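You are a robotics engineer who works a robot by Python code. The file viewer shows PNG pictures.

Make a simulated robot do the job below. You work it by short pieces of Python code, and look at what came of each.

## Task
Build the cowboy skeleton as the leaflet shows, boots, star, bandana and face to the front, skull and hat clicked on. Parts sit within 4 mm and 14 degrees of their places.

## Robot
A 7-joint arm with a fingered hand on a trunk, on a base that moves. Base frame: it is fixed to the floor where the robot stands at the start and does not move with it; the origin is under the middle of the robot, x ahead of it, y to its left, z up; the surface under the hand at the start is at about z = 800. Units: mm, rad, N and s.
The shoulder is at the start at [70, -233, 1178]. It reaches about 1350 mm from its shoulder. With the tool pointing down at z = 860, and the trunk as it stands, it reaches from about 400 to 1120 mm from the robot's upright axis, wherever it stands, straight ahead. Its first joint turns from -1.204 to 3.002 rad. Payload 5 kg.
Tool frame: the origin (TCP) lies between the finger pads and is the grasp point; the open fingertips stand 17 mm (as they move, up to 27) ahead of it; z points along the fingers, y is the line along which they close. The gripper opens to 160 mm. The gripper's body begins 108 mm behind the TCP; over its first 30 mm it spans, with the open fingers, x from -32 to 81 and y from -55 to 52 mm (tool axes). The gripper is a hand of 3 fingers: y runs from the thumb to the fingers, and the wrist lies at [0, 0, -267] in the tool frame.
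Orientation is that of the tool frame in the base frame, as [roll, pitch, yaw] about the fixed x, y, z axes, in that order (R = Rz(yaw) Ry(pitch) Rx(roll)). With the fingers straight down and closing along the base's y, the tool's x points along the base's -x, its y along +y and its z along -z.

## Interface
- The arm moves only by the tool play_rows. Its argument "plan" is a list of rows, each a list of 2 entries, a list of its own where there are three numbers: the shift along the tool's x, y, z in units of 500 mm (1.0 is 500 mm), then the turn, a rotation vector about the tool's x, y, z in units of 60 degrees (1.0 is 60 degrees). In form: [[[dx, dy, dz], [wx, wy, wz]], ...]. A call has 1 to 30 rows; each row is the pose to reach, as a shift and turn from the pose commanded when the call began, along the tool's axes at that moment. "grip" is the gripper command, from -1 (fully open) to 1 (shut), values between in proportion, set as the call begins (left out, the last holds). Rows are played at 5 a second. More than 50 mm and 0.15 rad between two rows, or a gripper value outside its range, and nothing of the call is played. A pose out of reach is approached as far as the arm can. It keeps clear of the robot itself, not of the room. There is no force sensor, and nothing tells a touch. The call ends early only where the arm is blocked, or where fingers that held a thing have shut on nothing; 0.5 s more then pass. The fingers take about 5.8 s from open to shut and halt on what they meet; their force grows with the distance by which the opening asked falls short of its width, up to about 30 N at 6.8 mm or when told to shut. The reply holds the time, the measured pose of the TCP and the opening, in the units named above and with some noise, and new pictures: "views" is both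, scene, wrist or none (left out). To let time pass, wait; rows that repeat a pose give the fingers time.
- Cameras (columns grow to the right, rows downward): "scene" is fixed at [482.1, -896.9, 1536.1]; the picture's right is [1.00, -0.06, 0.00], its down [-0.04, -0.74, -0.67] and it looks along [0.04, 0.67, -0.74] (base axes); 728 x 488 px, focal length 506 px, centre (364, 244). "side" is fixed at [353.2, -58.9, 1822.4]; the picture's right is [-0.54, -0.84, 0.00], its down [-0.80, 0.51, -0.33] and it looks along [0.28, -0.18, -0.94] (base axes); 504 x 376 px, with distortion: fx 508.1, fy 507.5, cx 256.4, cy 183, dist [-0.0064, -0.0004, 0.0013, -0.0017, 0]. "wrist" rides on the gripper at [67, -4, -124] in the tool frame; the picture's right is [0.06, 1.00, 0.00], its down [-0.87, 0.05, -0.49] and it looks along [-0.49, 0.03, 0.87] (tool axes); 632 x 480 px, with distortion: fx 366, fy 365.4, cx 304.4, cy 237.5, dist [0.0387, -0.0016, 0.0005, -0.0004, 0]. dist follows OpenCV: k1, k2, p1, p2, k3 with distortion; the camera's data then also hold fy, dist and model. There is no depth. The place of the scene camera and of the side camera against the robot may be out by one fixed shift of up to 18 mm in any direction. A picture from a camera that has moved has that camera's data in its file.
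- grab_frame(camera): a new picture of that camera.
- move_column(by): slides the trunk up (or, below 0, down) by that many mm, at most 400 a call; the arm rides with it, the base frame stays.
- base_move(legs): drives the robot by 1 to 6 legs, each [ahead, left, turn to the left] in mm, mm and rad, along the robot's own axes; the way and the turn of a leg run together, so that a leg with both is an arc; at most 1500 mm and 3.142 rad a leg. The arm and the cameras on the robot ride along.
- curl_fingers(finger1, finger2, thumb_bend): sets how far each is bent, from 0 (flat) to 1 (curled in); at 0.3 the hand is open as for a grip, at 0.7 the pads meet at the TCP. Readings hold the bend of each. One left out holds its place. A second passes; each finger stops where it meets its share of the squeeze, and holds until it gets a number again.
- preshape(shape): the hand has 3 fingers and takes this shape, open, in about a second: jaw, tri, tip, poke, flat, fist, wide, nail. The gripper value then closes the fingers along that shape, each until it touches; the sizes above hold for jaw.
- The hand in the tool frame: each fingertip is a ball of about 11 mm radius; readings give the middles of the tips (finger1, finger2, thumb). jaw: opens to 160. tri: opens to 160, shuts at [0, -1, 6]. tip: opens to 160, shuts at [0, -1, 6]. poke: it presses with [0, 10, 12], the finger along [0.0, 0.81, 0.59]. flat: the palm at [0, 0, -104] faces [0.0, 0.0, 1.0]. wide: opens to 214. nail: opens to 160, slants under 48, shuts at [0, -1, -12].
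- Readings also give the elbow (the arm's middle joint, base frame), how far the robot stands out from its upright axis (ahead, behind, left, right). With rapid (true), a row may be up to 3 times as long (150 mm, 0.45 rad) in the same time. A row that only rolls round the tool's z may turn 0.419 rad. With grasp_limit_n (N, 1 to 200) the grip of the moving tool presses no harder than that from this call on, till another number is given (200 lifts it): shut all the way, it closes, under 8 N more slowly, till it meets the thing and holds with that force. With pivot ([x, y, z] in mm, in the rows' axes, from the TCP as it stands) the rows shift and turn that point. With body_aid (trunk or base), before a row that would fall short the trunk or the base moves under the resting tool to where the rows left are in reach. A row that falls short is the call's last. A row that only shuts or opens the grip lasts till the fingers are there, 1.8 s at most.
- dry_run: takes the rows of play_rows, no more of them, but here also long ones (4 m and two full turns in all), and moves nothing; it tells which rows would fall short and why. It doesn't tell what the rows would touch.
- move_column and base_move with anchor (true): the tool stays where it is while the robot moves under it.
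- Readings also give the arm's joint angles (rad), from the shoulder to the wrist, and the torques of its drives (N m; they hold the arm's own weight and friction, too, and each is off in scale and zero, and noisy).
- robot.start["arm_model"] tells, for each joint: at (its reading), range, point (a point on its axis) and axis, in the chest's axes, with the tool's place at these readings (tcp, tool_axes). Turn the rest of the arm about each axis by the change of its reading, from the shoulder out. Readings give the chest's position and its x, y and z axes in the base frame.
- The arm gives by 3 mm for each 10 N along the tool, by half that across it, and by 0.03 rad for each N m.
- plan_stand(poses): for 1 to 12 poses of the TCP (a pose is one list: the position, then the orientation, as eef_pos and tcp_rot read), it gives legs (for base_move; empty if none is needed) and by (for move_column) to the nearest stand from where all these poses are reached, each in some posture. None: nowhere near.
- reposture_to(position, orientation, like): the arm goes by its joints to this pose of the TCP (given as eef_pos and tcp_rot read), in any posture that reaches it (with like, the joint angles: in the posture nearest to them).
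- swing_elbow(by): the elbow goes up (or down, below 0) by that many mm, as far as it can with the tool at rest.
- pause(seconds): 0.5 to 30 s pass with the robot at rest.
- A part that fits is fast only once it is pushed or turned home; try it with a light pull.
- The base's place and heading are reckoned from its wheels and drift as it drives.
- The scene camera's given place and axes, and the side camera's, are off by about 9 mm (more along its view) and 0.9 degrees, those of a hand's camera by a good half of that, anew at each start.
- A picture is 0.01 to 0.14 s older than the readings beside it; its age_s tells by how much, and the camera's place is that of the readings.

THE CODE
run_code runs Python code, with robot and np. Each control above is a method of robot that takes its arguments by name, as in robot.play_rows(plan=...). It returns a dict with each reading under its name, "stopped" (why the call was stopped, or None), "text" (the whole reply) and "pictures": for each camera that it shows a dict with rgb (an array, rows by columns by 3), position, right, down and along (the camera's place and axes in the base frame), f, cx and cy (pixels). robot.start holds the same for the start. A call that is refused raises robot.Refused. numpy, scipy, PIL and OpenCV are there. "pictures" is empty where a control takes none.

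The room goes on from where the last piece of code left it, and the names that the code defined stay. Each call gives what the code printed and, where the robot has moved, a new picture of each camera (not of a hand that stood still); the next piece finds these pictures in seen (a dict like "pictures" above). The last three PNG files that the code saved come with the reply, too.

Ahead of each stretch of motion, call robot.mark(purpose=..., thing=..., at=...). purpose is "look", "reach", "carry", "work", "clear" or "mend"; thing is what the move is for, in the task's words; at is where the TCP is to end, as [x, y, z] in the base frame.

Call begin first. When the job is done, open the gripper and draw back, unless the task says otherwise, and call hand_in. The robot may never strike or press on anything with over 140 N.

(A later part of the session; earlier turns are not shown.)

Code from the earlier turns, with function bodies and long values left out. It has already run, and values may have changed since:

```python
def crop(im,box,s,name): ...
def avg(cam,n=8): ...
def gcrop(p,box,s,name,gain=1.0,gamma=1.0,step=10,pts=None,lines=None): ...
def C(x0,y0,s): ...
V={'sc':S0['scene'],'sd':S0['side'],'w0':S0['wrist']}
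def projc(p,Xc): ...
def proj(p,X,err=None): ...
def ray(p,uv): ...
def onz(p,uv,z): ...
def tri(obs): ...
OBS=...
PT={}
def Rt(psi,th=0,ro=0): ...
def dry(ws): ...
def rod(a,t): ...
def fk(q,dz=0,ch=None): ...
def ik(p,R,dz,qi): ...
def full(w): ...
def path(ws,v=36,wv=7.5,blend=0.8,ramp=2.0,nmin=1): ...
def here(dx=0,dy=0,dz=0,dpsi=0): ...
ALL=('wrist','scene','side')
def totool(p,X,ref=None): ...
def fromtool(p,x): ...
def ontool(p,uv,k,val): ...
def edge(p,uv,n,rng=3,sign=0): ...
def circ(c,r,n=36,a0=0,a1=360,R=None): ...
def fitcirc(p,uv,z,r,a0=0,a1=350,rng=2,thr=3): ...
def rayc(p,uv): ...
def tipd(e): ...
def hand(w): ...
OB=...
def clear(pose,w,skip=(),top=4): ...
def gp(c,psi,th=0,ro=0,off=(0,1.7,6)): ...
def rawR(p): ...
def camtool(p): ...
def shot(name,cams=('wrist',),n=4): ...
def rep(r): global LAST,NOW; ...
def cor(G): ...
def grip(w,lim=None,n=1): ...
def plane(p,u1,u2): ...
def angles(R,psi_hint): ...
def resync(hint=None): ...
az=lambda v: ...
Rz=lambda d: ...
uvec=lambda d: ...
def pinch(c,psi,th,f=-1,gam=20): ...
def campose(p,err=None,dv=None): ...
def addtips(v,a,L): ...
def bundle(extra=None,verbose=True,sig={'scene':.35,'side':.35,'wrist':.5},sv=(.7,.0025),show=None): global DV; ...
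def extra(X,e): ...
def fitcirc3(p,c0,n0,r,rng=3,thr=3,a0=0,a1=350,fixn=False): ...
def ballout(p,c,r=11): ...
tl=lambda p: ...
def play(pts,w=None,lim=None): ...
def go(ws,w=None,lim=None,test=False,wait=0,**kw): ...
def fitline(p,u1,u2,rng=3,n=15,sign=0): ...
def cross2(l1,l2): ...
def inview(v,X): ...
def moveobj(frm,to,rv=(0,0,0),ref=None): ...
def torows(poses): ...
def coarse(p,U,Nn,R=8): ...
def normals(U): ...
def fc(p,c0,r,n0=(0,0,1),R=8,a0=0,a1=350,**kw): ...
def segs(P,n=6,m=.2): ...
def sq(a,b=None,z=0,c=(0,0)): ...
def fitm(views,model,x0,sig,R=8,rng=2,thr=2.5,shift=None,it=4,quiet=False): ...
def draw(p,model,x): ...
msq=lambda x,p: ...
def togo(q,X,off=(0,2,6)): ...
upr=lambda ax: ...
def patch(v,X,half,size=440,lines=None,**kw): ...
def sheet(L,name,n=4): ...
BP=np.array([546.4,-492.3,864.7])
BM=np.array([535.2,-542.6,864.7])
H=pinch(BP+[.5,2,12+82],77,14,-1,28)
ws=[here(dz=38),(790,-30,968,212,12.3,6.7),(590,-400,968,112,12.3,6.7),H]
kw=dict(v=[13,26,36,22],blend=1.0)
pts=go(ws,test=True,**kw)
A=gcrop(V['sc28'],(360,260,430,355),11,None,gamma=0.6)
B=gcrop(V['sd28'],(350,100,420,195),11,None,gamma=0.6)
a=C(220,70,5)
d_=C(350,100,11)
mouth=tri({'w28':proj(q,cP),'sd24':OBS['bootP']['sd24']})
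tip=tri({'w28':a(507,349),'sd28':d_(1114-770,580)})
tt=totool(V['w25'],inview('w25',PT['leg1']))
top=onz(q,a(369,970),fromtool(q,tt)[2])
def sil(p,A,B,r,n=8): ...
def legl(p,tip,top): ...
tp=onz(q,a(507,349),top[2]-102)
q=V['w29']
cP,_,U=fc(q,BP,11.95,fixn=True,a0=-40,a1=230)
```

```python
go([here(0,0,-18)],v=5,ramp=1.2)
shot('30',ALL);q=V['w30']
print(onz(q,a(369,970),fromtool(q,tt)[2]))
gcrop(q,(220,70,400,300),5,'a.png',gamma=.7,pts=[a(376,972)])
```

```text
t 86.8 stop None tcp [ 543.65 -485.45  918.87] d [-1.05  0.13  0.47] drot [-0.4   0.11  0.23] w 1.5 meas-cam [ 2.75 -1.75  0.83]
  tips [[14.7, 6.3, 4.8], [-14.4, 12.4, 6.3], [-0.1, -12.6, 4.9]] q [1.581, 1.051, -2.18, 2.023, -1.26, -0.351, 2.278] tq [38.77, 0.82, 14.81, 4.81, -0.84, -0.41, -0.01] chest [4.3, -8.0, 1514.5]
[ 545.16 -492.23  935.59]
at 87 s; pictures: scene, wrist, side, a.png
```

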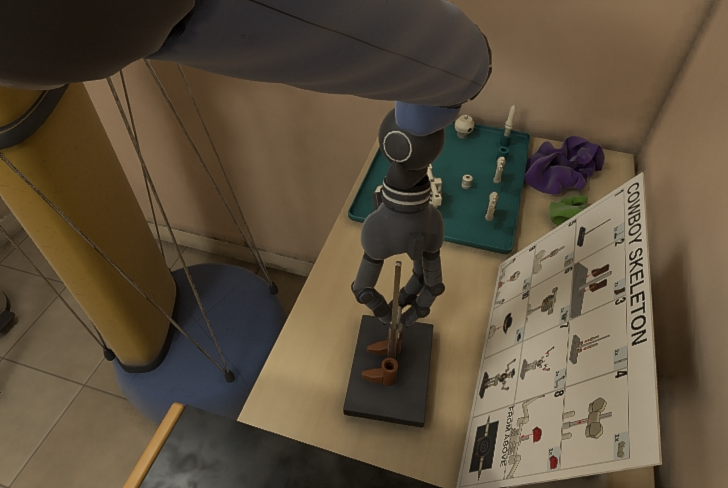

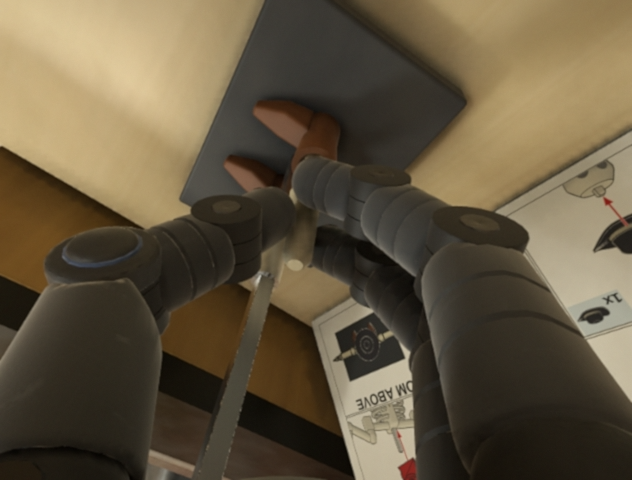

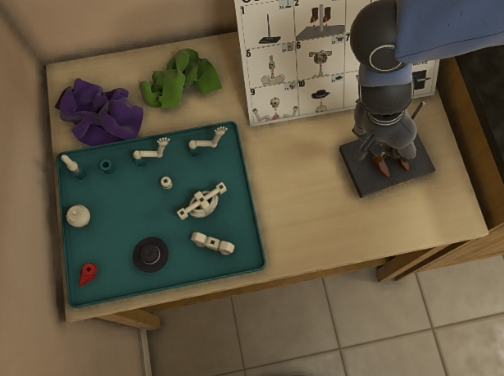

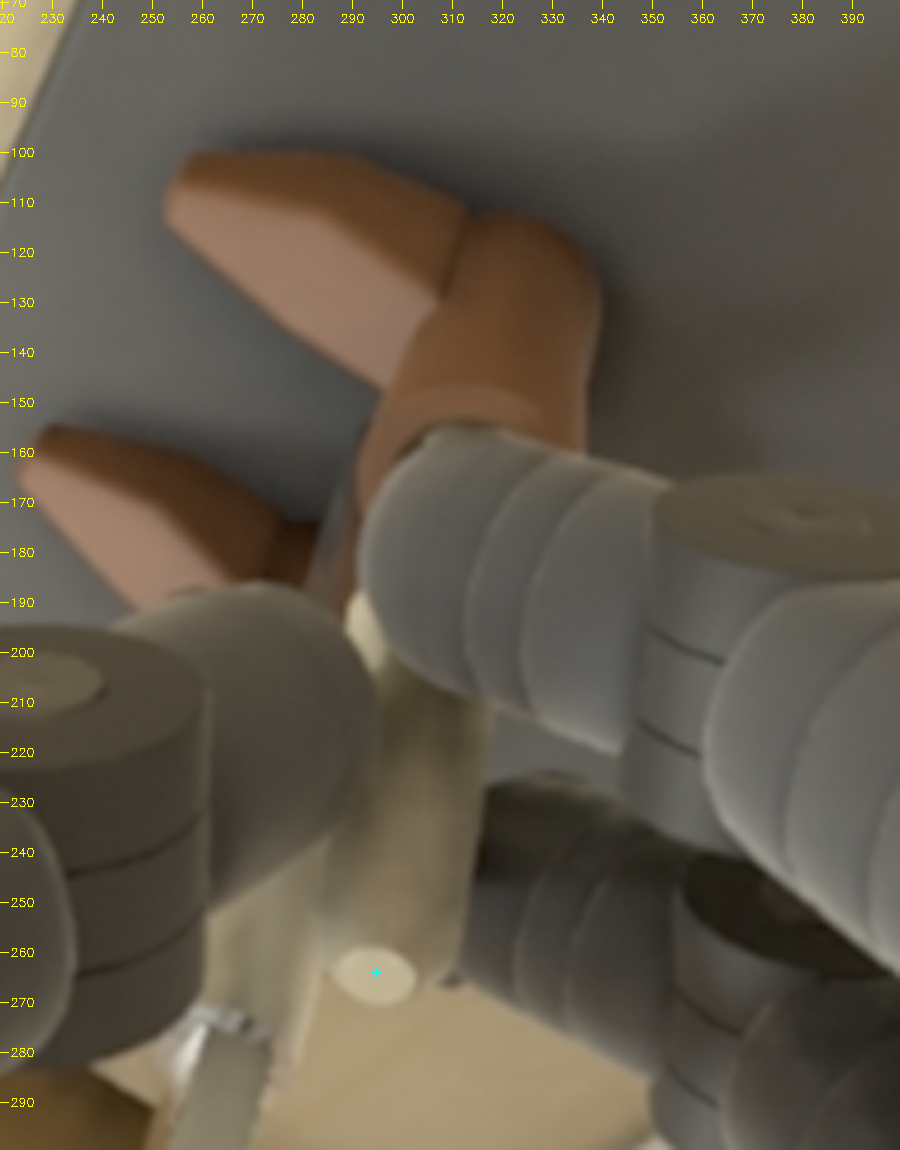

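```python
OB['legP']=([546.4,-492.5,835],[546.4,-492.5,931],6)
ROD=np.array([540.9,-517.7,0])
T0=ROD+35*uvec(167)-2.5*uvec(77)+[0,0,835.5];T1=BP*[1,1,0]+35*uvec(167)-16*uvec(77)+[0,0,835.5]
th_=(0,-41.5,5)
N0=gp(T0,97,25,-8,th_);N1=gp(T1,97,25,-8,th_)
print(N0,clear(N0,60),N1,clear(N1,60));print(N0[:3]+np.array([[15,40,6],[-15,40,6]])@Rt(*N0[3:]).T)
ws=[N0+[0,0,45,0,0,0],N0+[0,0,14,0,0,0]]
pts=go(ws+[N0,N1],test=True,v=12,wv=4)
print([clear(p,min(60,12+5.5*i),top=1) for i,p in enumerate(pts)])
```

```text
[ 545.78 -502.84  845.22   97.     25.     -8.  ] [(13.3, 'rod', 'box'), (15.8, 'bootP', 'f15d'), (17.5, 'post', 'td'), (18.1, 'bootM', 'td')] [ 548.24 -490.59  845.22   97.     25.     -8.  ] [(15.3, 'bootP', 'td'), (19.0, 'post', 'td'), (21.0, 'rod', 'td'), (21.3, 'legP', 'td')]
[[ 584.29 -484.57  838.54]
 [ 587.6  -511.56  851.22]]
13 rows: every row is in reach
[[(1.3, 'legP', 'f-15d')], [(4.3, 'legP', 'td')], [(6.6, 'rod', 'box')], [(6.1, 'rod', 'box')], [(7.5, 'rod', 'box')], [(9.2, 'post', 'td')], [(10.7, 'post', 'td')], [(13.0, 'bootP', 'f15d')], [(13.3, 'rod', 'box')], [(13.4, 'rod', 'box')], [(15.8, 'rod', 'box')], [(16.4, 'bootP', 'td')], [(15.3, 'bootP', 'td')]]
at 87 s; pictures: scene, wrist, side
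```

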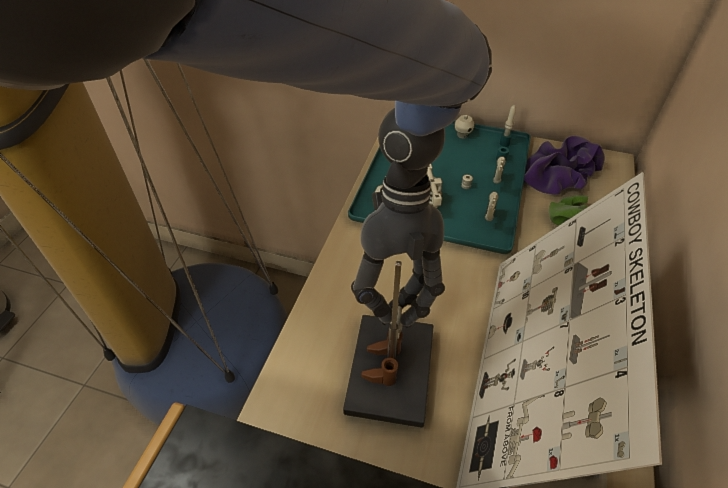

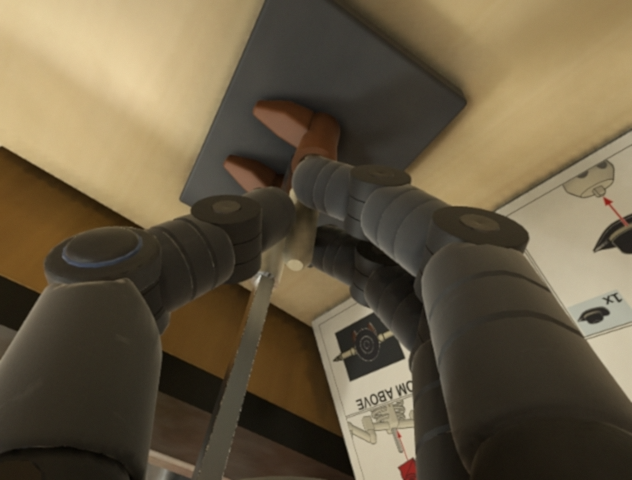

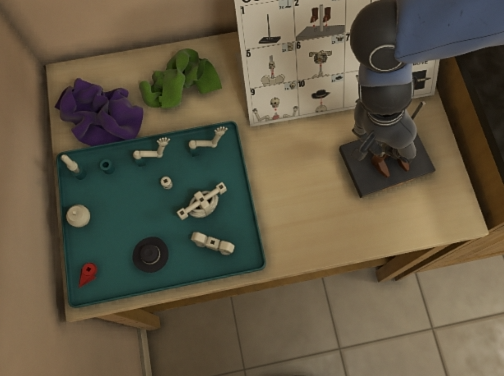

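```python
robot.mark(purpose='mend',thing='toe of the second boot',at=list(N1[:3]))
go([N0+[0,6,45,0,0,0],N0+[0,0,12,0,0,0]],w=60,wait=5,v=12,wv=4)
shot('31',ALL);q=V['w31']
gcrop(q,(130,60,400,300),4,'a.png',gamma=.7,lines=tl(q))
A=gcrop(V['sc31'],(345,320,415,390),12,None,gamma=0.6,lines=tl(V['sc31']));B=gcrop(V['sd31'],(355,125,425,195),12,None,gamma=0.6,lines=tl(V['sd31']))
sheet([A,B],'b.png');print(fromtool(q,q['tips']),T0)
```

```text
t 91.5 stop None tcp [ 545.62 -502.56  857.34] d [-0.16  0.28  0.12] drot [-0.08  0.12 -0.03] w 59.2 meas-cam [ 0.48 -0.84  0.16]
  tips [[15.0, 41.1, 5.0], [-15.1, 40.4, 7.5], [0.3, -42.2, 5.5]] q [1.408, 1.014, -2.19, 2.037, -1.194, -0.792, 2.496] tq [37.45, 6.59, 12.54, 6.74, -0.84, -0.76, -0.08] chest [4.3, -7.7, 1515.0]
[[ 585.01 -483.73  851.59]
 [ 588.13 -511.91  862.01]
 [ 505.43 -512.03  847.05]] [ 506.23 -512.26  835.5 ]
at 92 s; pictures: scene, wrist, side, a.png, b.png
```

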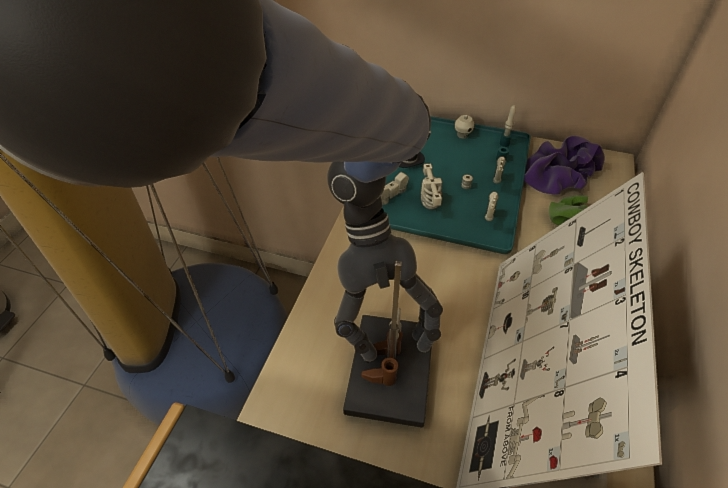

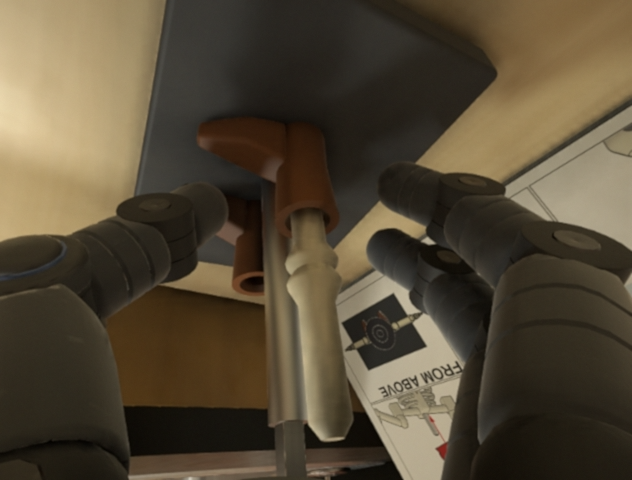

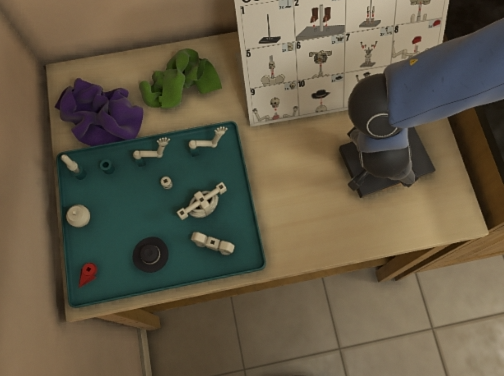

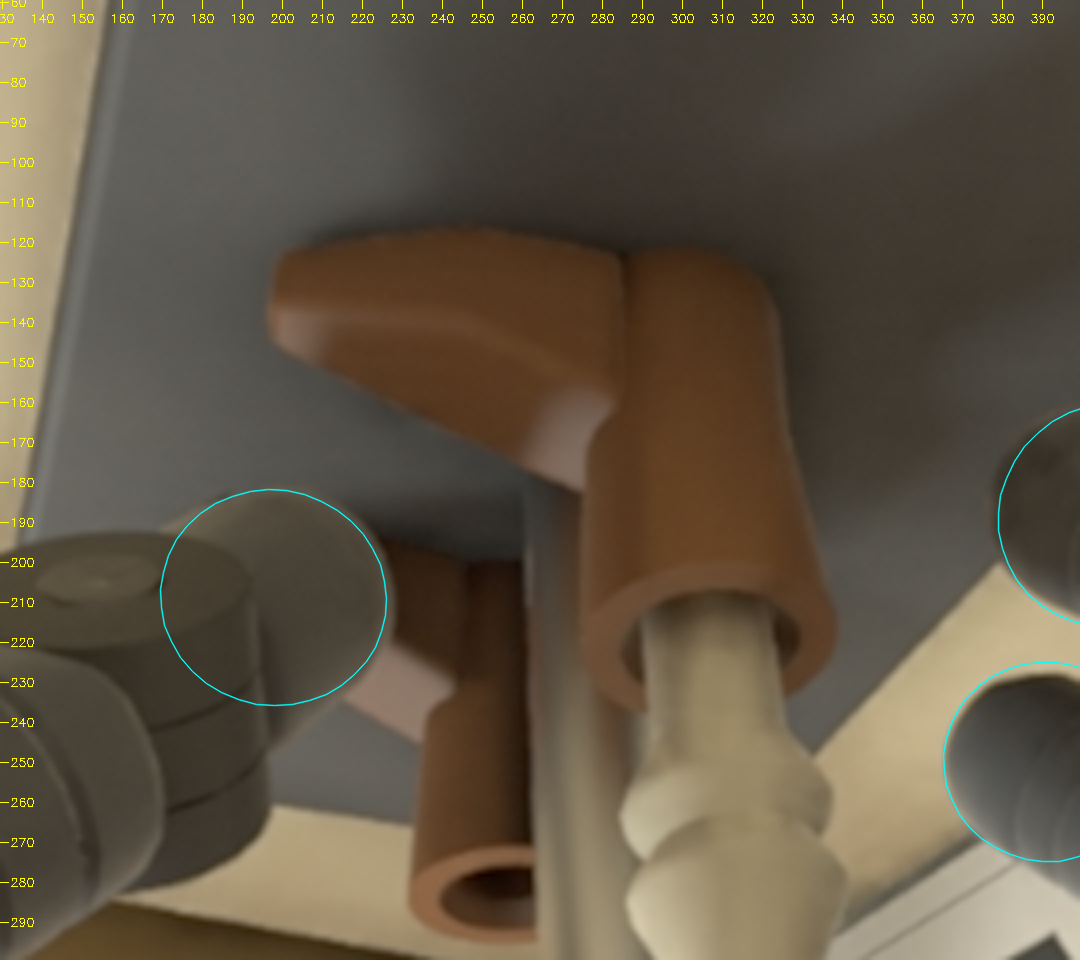

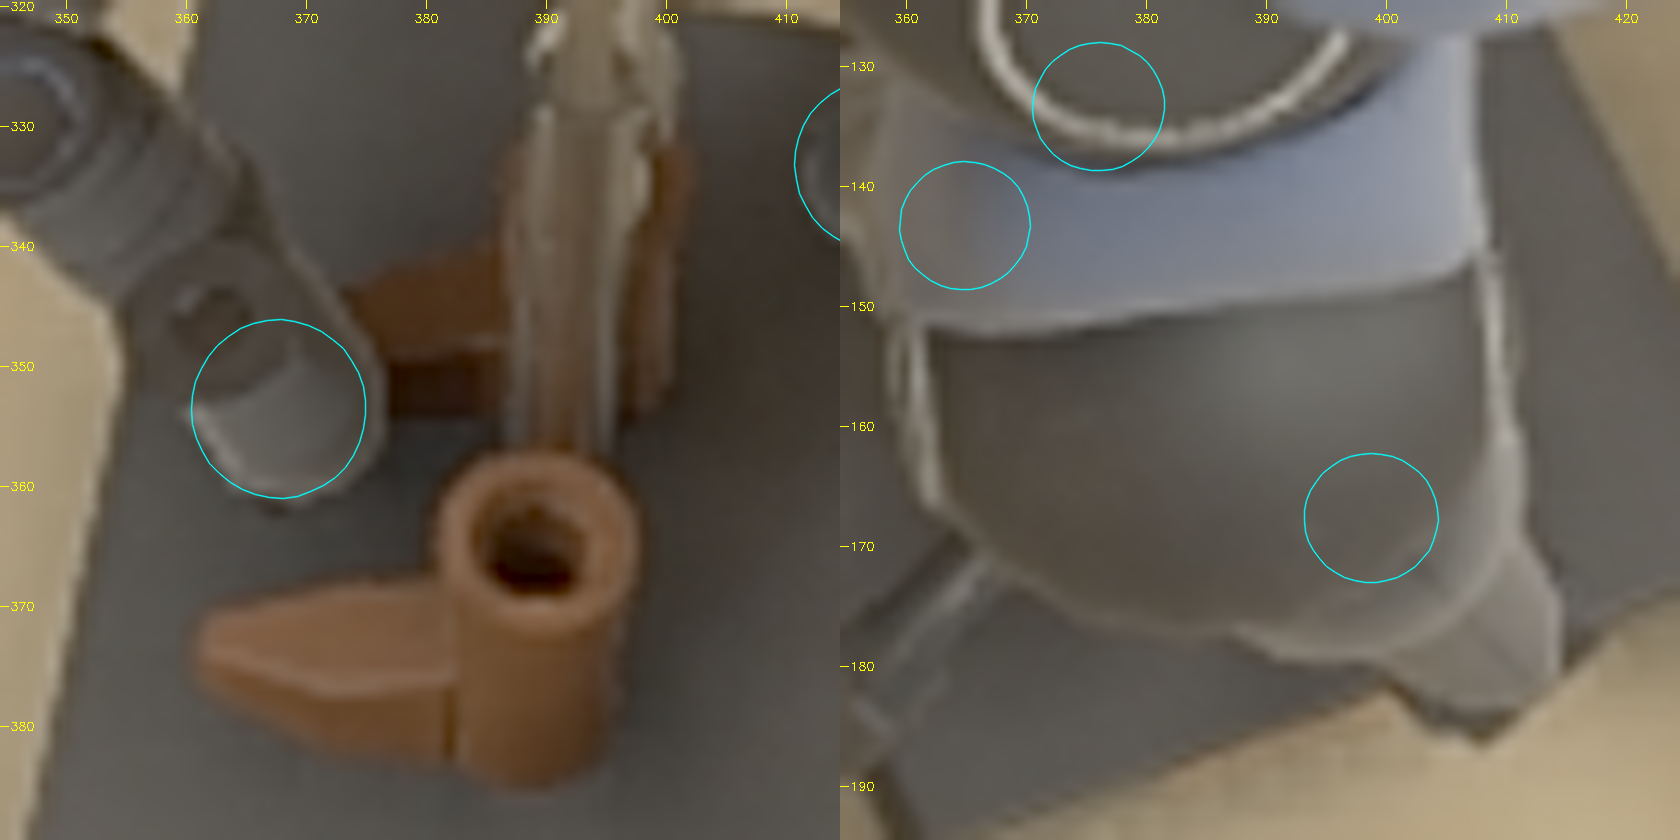

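```python
def foot(c,yaw,z=821.3):
    P=np.array([(9,9,0),(25,9.5,0),(42,3,0),(42,3,7),(25,8.5,13),(9,7,19),(9,-7,19),(25,-8.5,13),(42,-3,7),(42,3,7),(42,-3,7),(42,-3,0),(25,-9.5,0),(9,-9,0)],float)
    return np.r_[c[:2],z]+P@Rz(yaw).T
go([N0,N1+[0,-.5,0,0,0,0]],v=4,blend=.5,ramp=1)
shot('32',ALL)
sheet([gcrop(V[v],(160,80,360,260),4,None,gamma=.6,lines=[proj(V[v],foot(BP,y))]) for v,y in(('w31',179),('w32',167))],'a.png')
```

```text
t 93.4 stop None tcp [ 547.36 -491.58  847.81] d [-0.88 -0.48  2.59] drot [-0.21  0.23  0.08] w 59.8 meas-cam [ 0.64 -0.62 -0.51]
  tips [[15.0, 41.1, 5.0], [-15.1, 40.4, 7.5], [0.3, -42.2, 5.5]] q [1.344, 1.002, -2.121, 2.019, -1.227, -0.806, 2.505] tq [35.21, 6.92, 11.62, 7.31, -0.57, -0.47, 0.09] chest [4.0, -7.5, 1514.4]
at 93 s; pictures: scene, wrist, side, a.png
```

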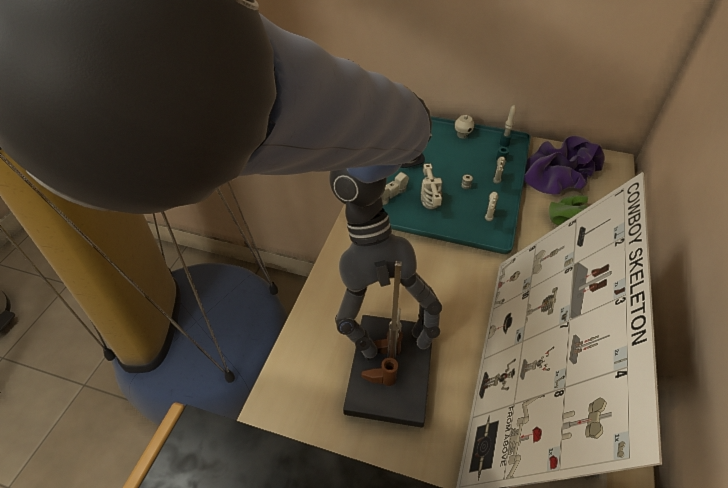

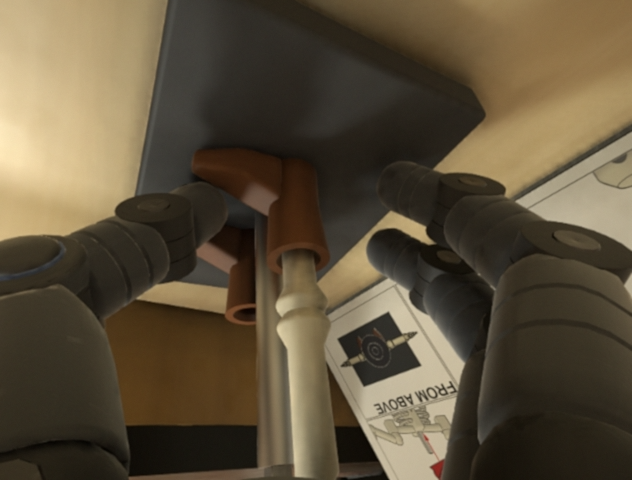

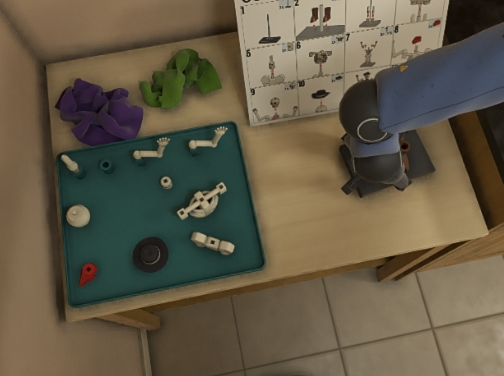

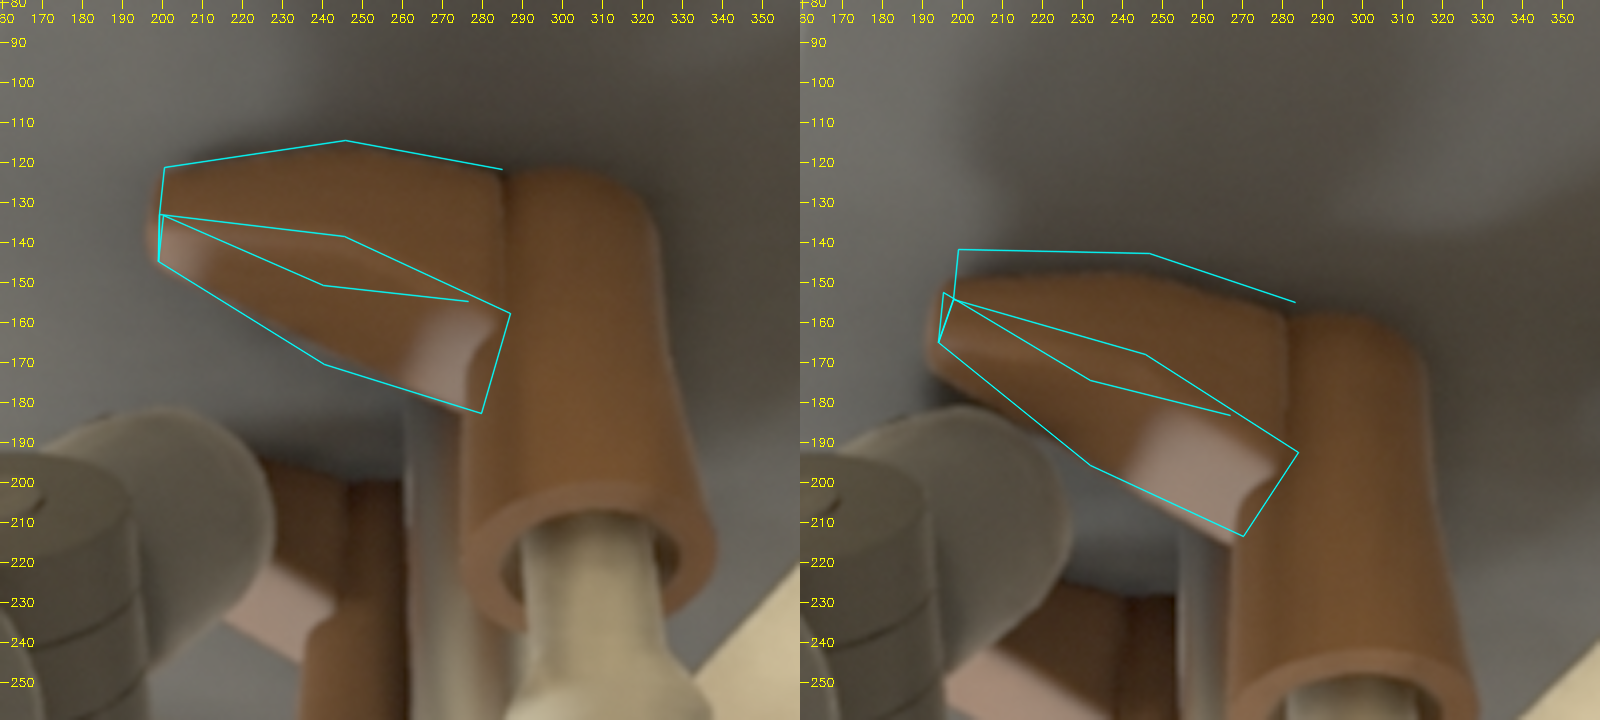

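```python
L2=np.r_[PT['leg2'][:2],888.]
G=pinch(L2,245,15,-1,28);print(G,clear(G,24,('leg2',)))
ws=[here(.4,1.6,0),here(0,2,22),here(12,70,62)]
kw=dict(v=[2,12,30],blend=.6,ramp=1.2);print(min(clear(p,60,top=1) for p in path(ws,**kw)))
robot.mark(purpose='clear',thing='leg and boot',at=list(ws[-1][:3]))
go(ws,**kw)
shot('33',ALL)
robot.mark(purpose='reach',thing='second leg',at=list(G[:3]))
ws=[(650,-270,975,160,18,0),G+[-12,-22,85,-4,0,0],G+[0,0,42,0,0,0]]
kw=dict(v=[40,42,20],blend=1.1,wv=8)
pts=go(ws,test=True,**kw);print(min(clear(p,26,top=1) for p in pts))
go(ws,w=24,**kw)
shot('34',ALL);q=V['w34']
gcrop(q,(220,70,400,300),5,'a.png',pts=proj(q,[PT['leg2']]))
A=gcrop(V['sc34'],(350,300,420,390),10,None,gamma=0.6,lines=[proj(V['sc34'],foot(b,167)) for b in(BP,BM)]);B=gcrop(V['sd34'],(350,100,420,190),10,None,gamma=0.6,lines=[proj(V['sd34'],foot(b,167)) for b in(BP,BM)])
sheet([A,B],'b.png')
gcrop(V['w33'],(150,100,450,480),3,'c.png',gamma=.7,lines=[proj(V['w33'],foot(b,167)) for b in(BP,BM)],step=20)
```

```text
[857.73  38.81 891.56 273.83  13.21   7.17] [(53.5, 'skull', 'f-15d'), (60.1, 'wall', 'tm'), (80.9, 'armB', 'f15d'), (95.4, 'handB', 'cam')]
[(13.3, 'bootP', 'td')]
t 95.2 stop None tcp [ 560.64 -420.79  907.74] d [0.4  0.3  0.52] drot [-0.03 -0.04 -0.04] w 60.3 meas-cam [ 0.36 -0.31 -0.24]
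  tips [[15.0, 41.1, 5.0], [-15.1, 40.4, 7.5], [0.3, -42.2, 5.5]] q [1.496, 0.852, -2.197, 2.122, -1.382, -0.702, 2.796] tq [41.67, 2.51, 12.25, 6.52, -1.15, -0.52, -0.08] chest [6.0, -8.3, 1514.6]
27 rows: every row is in reach
[(19.7, 'leg2', 'f-15d')]
t 100.9 stop None tcp [856.53  40.75 933.68] d [-1.2   1.94  0.12] drot [-0.04  0.27 -0.07] w 24.7 meas-cam [ 0.37 -1.25 -1.08]
  tips [[15.1, 24.1, 5.7], [-15.0, 22.2, 6.1], [0.2, -24.0, 4.1]] q [1.581, 0.272, -2.131, 1.438, -0.759, 0.063, -0.421] tq [61.33, 1.31, 17.5, 0.29, 0.91, -0.13, -0.04] chest [9.1, -4.1, 1520.1]
at 101 s; pictures: scene, wrist, side, a.png, b.png, c.png
```

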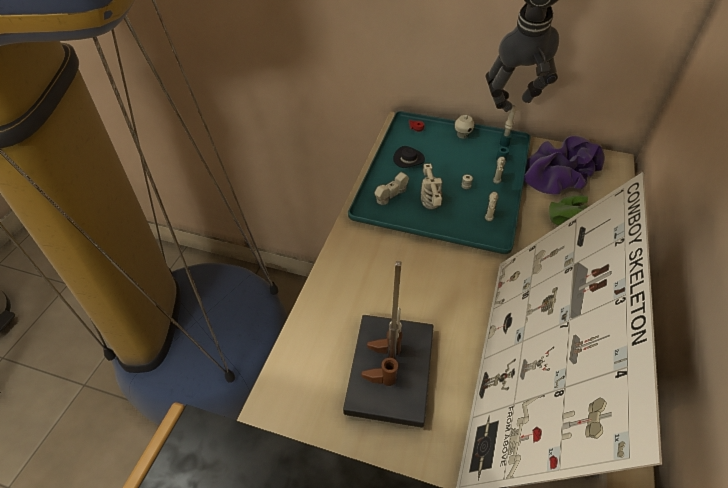

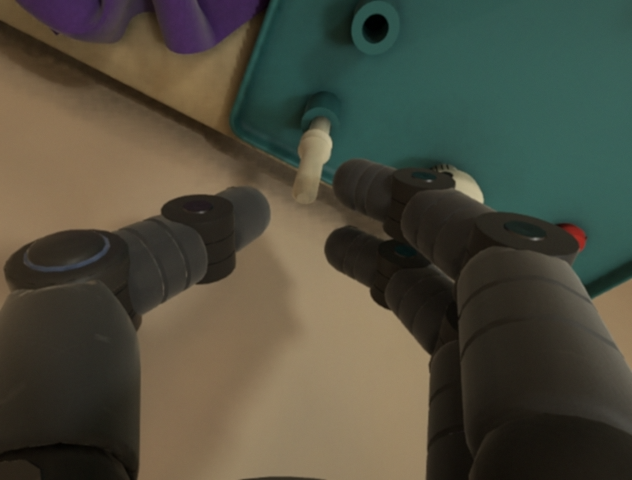

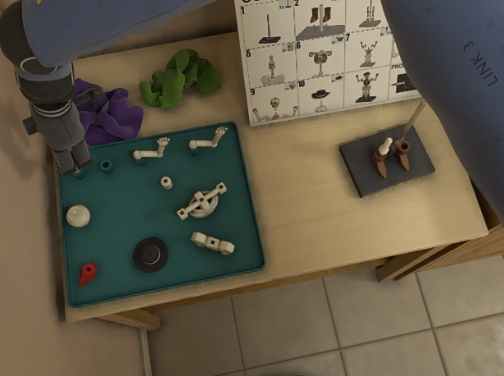

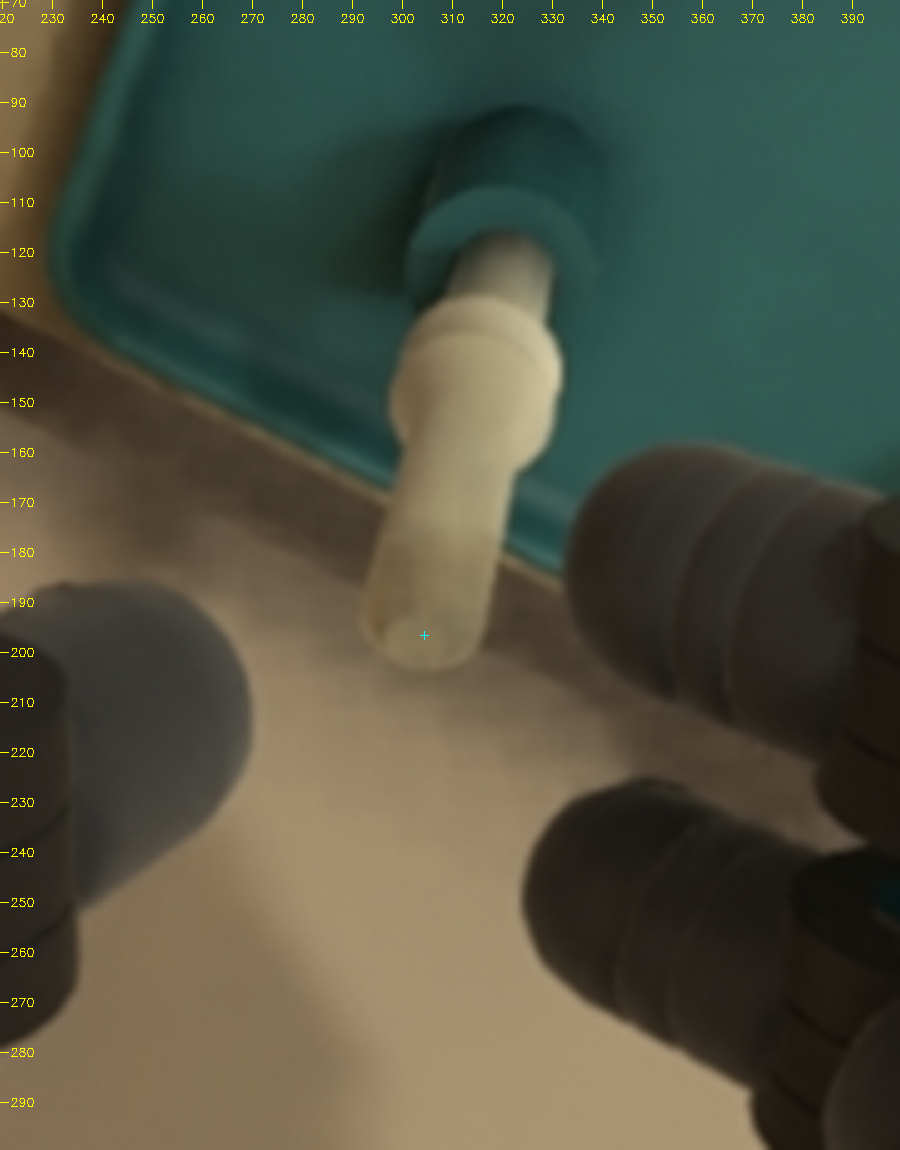

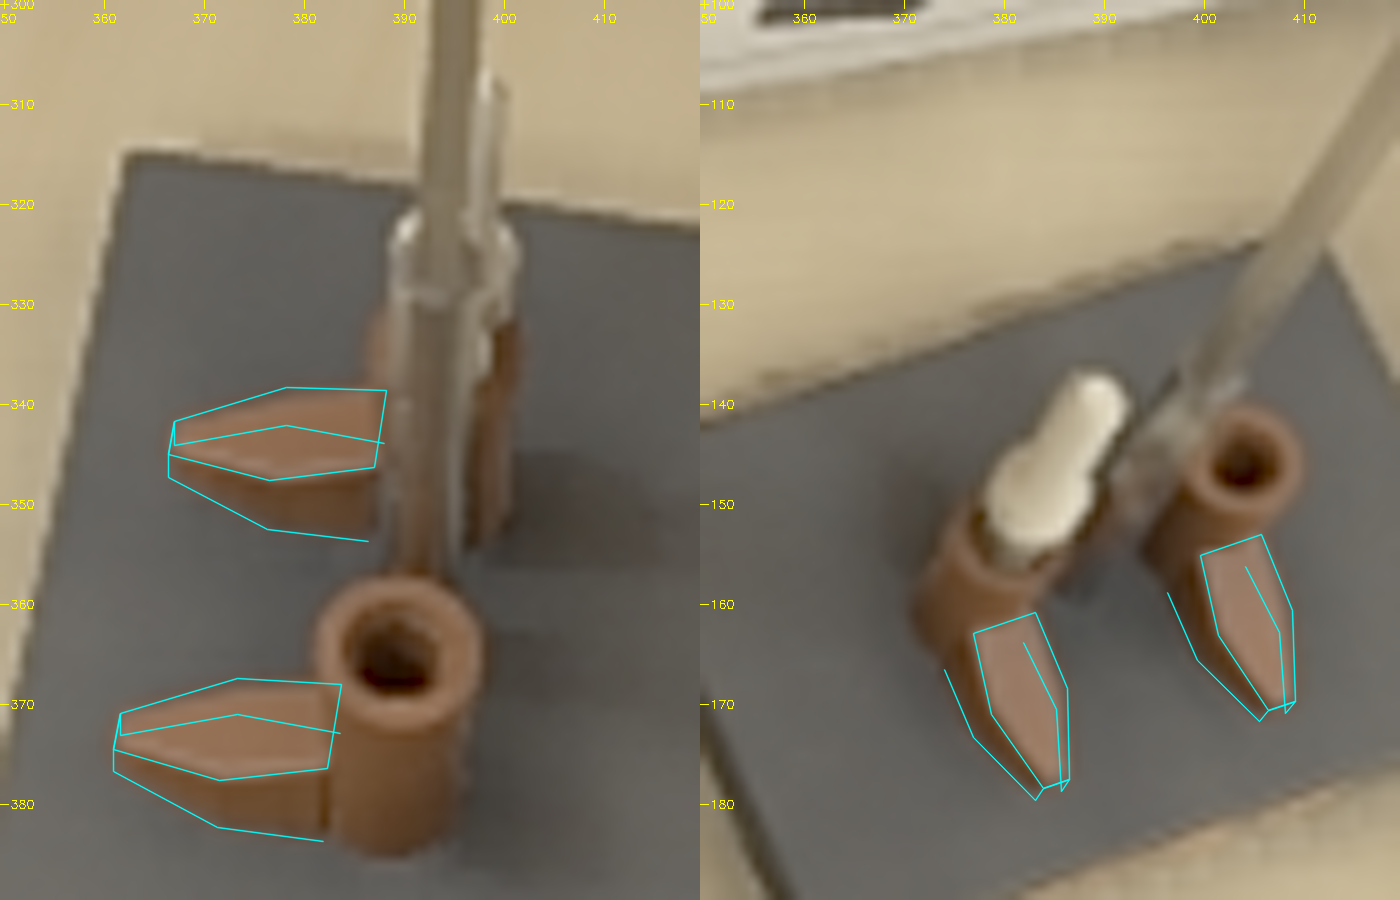

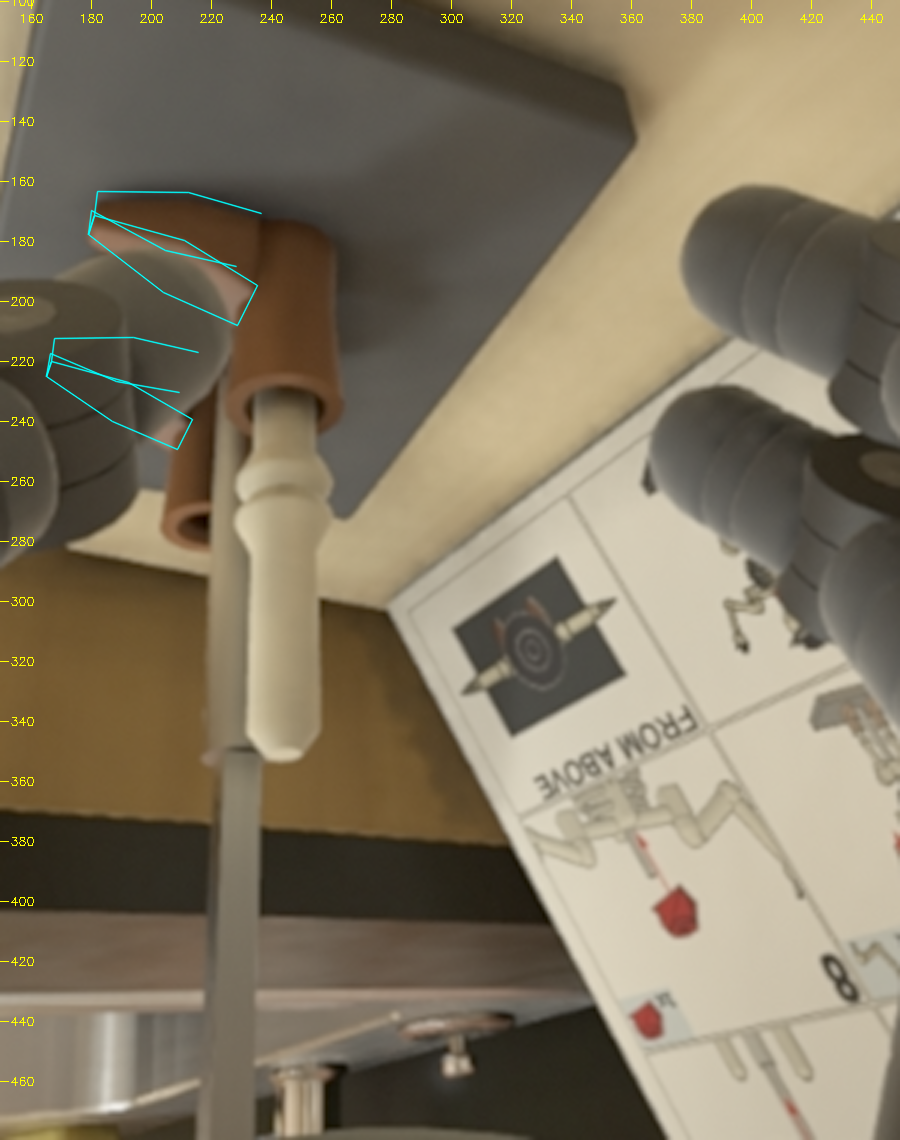

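```python
a=C(220,70,5)
l2=onz(q,a(415,641),907.5);print(l2,PT['leg2'])
d=togo(q,np.r_[l2[:2],888],(-7.5,-0.3,5.5));print(d)
go([here(d[0],d[1],-8),here(*d)],v=10,blend=.5)
shot('35',ALL);q=V['w35']
gcrop(q,(220,90,400,300),5,'a.png',gamma=.8,pts=proj(q,[l2,fromtool(q,(-7.5,-0.3,5.5)),fromtool(q,(-7.5,-0.3,5.5))*[1,1,0]+[0,0,907.5]]))
```

```text
[858.93  48.42 907.5 ] [858.14  47.4  907.76]
[  1.99  -0.92 -42.11]
t 102.7 stop None tcp [860.81  37.24 891.95] d [ 1.09 -0.66  0.5 ] drot [ 0.12  0.17 -0.13] w 24.7 meas-cam [-0.61 -0.14 -0.55]
  tips [[15.1, 24.1, 5.7], [-15.0, 22.2, 6.1], [0.2, -24.0, 4.1]] q [1.527, 0.258, -2.142, 1.382, -0.73, 0.052, -0.454] tq [62.1, 0.81, 16.55, -0.04, 0.86, -0.21, 0.0] chest [9.0, -4.2, 1520.1]
at 103 s; pictures: scene, wrist, side, a.png
```

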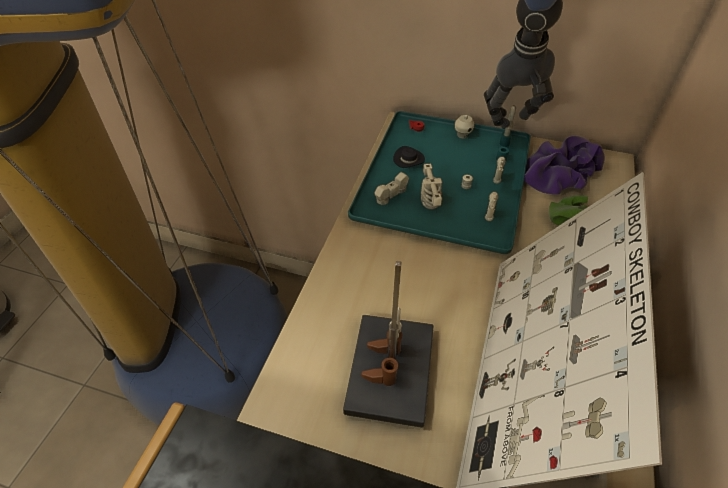

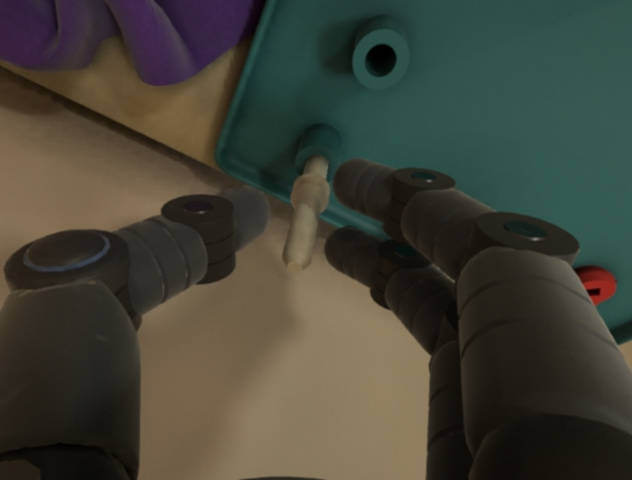

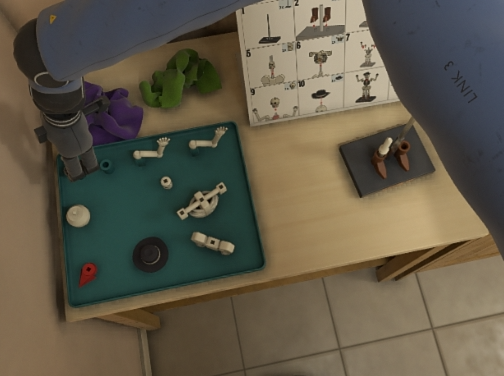

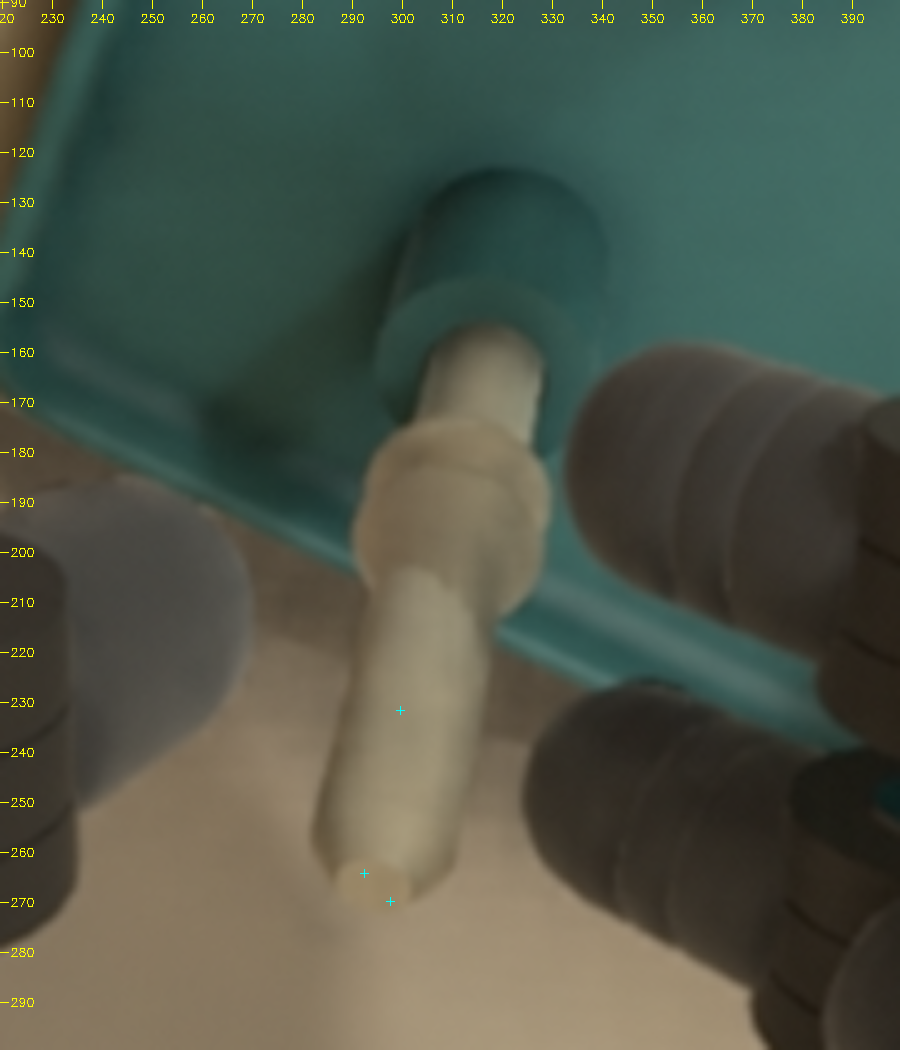

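```python
grip(1,4)
del OB['leg2']
H=pinch(BM+[-.5,-2,12+82],257,15,-1,28)
robot.mark(purpose='carry',thing='second leg',at=list(H[:3]-[0,0,43]))
go([here(dz=15)],v=6,ramp=1)
shot('36');tp=np.array(LAST['fingertips']);gap=tp[1,1]-tp[2,1];print('gap',gap)
gcrop(V['w36'],(220,90,400,300),4,'c.png',gamma=.7)
assert 23<gap<30
ws=[here(dz=38),(800,-10,968,274,13.2,7.2),(465,-385,968,280,13.2,7.2),(420,-545,968,283,13.2,7.2),(510,-590,966,285,13.2,7.2),H]
kw=dict(v=[14,30,40,36,30,20],blend=1.1)
pts=go(ws,test=True,**kw);print(min(clear(p,5,top=1) for p in pts))
assert min(clear(p,5,top=1) for p in pts)[0][0]>8
go(ws,**kw)
shot('37',ALL);q=V['w37']
cP,_,U=fc(q,BM,11.95,fixn=True)
gcrop(q,(220,70,400,300),5,'a.png',gamma=.8,lines=[U])
A=gcrop(V['sc37'],(360,290,430,385),11,None,gamma=0.6);B=gcrop(V['sd37'],(370,90,440,185),11,None,gamma=0.6)
sheet([A,B],'b.png')
```

```text
t 104.2 stop None tcp [860.92  37.26 891.97] d [ 1.2  -0.63  0.52] drot [ 0.13  0.17 -0.13] w 3.1 meas-cam [-0.62 -0.16 -0.47]
  tips [[15.3, 7.2, 6.0], [-14.7, 13.4, 6.3], [0.7, -14.1, 4.0]] q [1.527, 0.258, -2.142, 1.382, -0.73, 0.052, -0.454] tq [62.14, 0.34, 16.52, -0.39, 0.79, -0.25, -0.03] chest [9.0, -4.2, 1520.0]
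t 105.3 stop None tcp [861.27  36.65 906.86] d [ 1.55 -1.25  0.41] drot [ 0.18  0.02 -0.12] w 1.7 meas-cam [-1.37  0.45 -0.56]
  tips [[15.1, 6.4, 5.0], [-14.7, 13.4, 6.3], [-0.5, -13.6, 5.2]] q [1.543, 0.265, -2.133, 1.4, -0.744, 0.054, -0.447] tq [61.89, 0.15, 16.45, -0.53, 0.72, -0.09, -0.11] chest [8.9, -4.3, 1520.0]
gap 27.0
31 rows: every row is in reach
[(15.2, 'rod', 'f-15d')]
t 113.6 stop None tcp [ 537.26 -550.89  962.08] d [ 1.18  2.2  -0.18] drot [-0.12  0.01  0.15] w 1.7 meas-cam [-0.96 -0.81  0.62]
  tips [[14.8, 8.3, 5.1], [-14.7, 13.4, 6.3], [-0.5, -13.6, 5.2]] q [1.536, 1.47, -2.002, 1.946, -0.974, 0.03, -1.408] tq [24.19, 2.63, 17.06, 4.06, 0.38, 0.27, -0.06] chest [3.1, -8.2, 1519.1]
circle3 [ 535.44 -542.32  865.61] tilt [-0. -0.] n 44 res 0.1
at 114 s; pictures: scene, wrist, side, c.png, a.png, b.png
```

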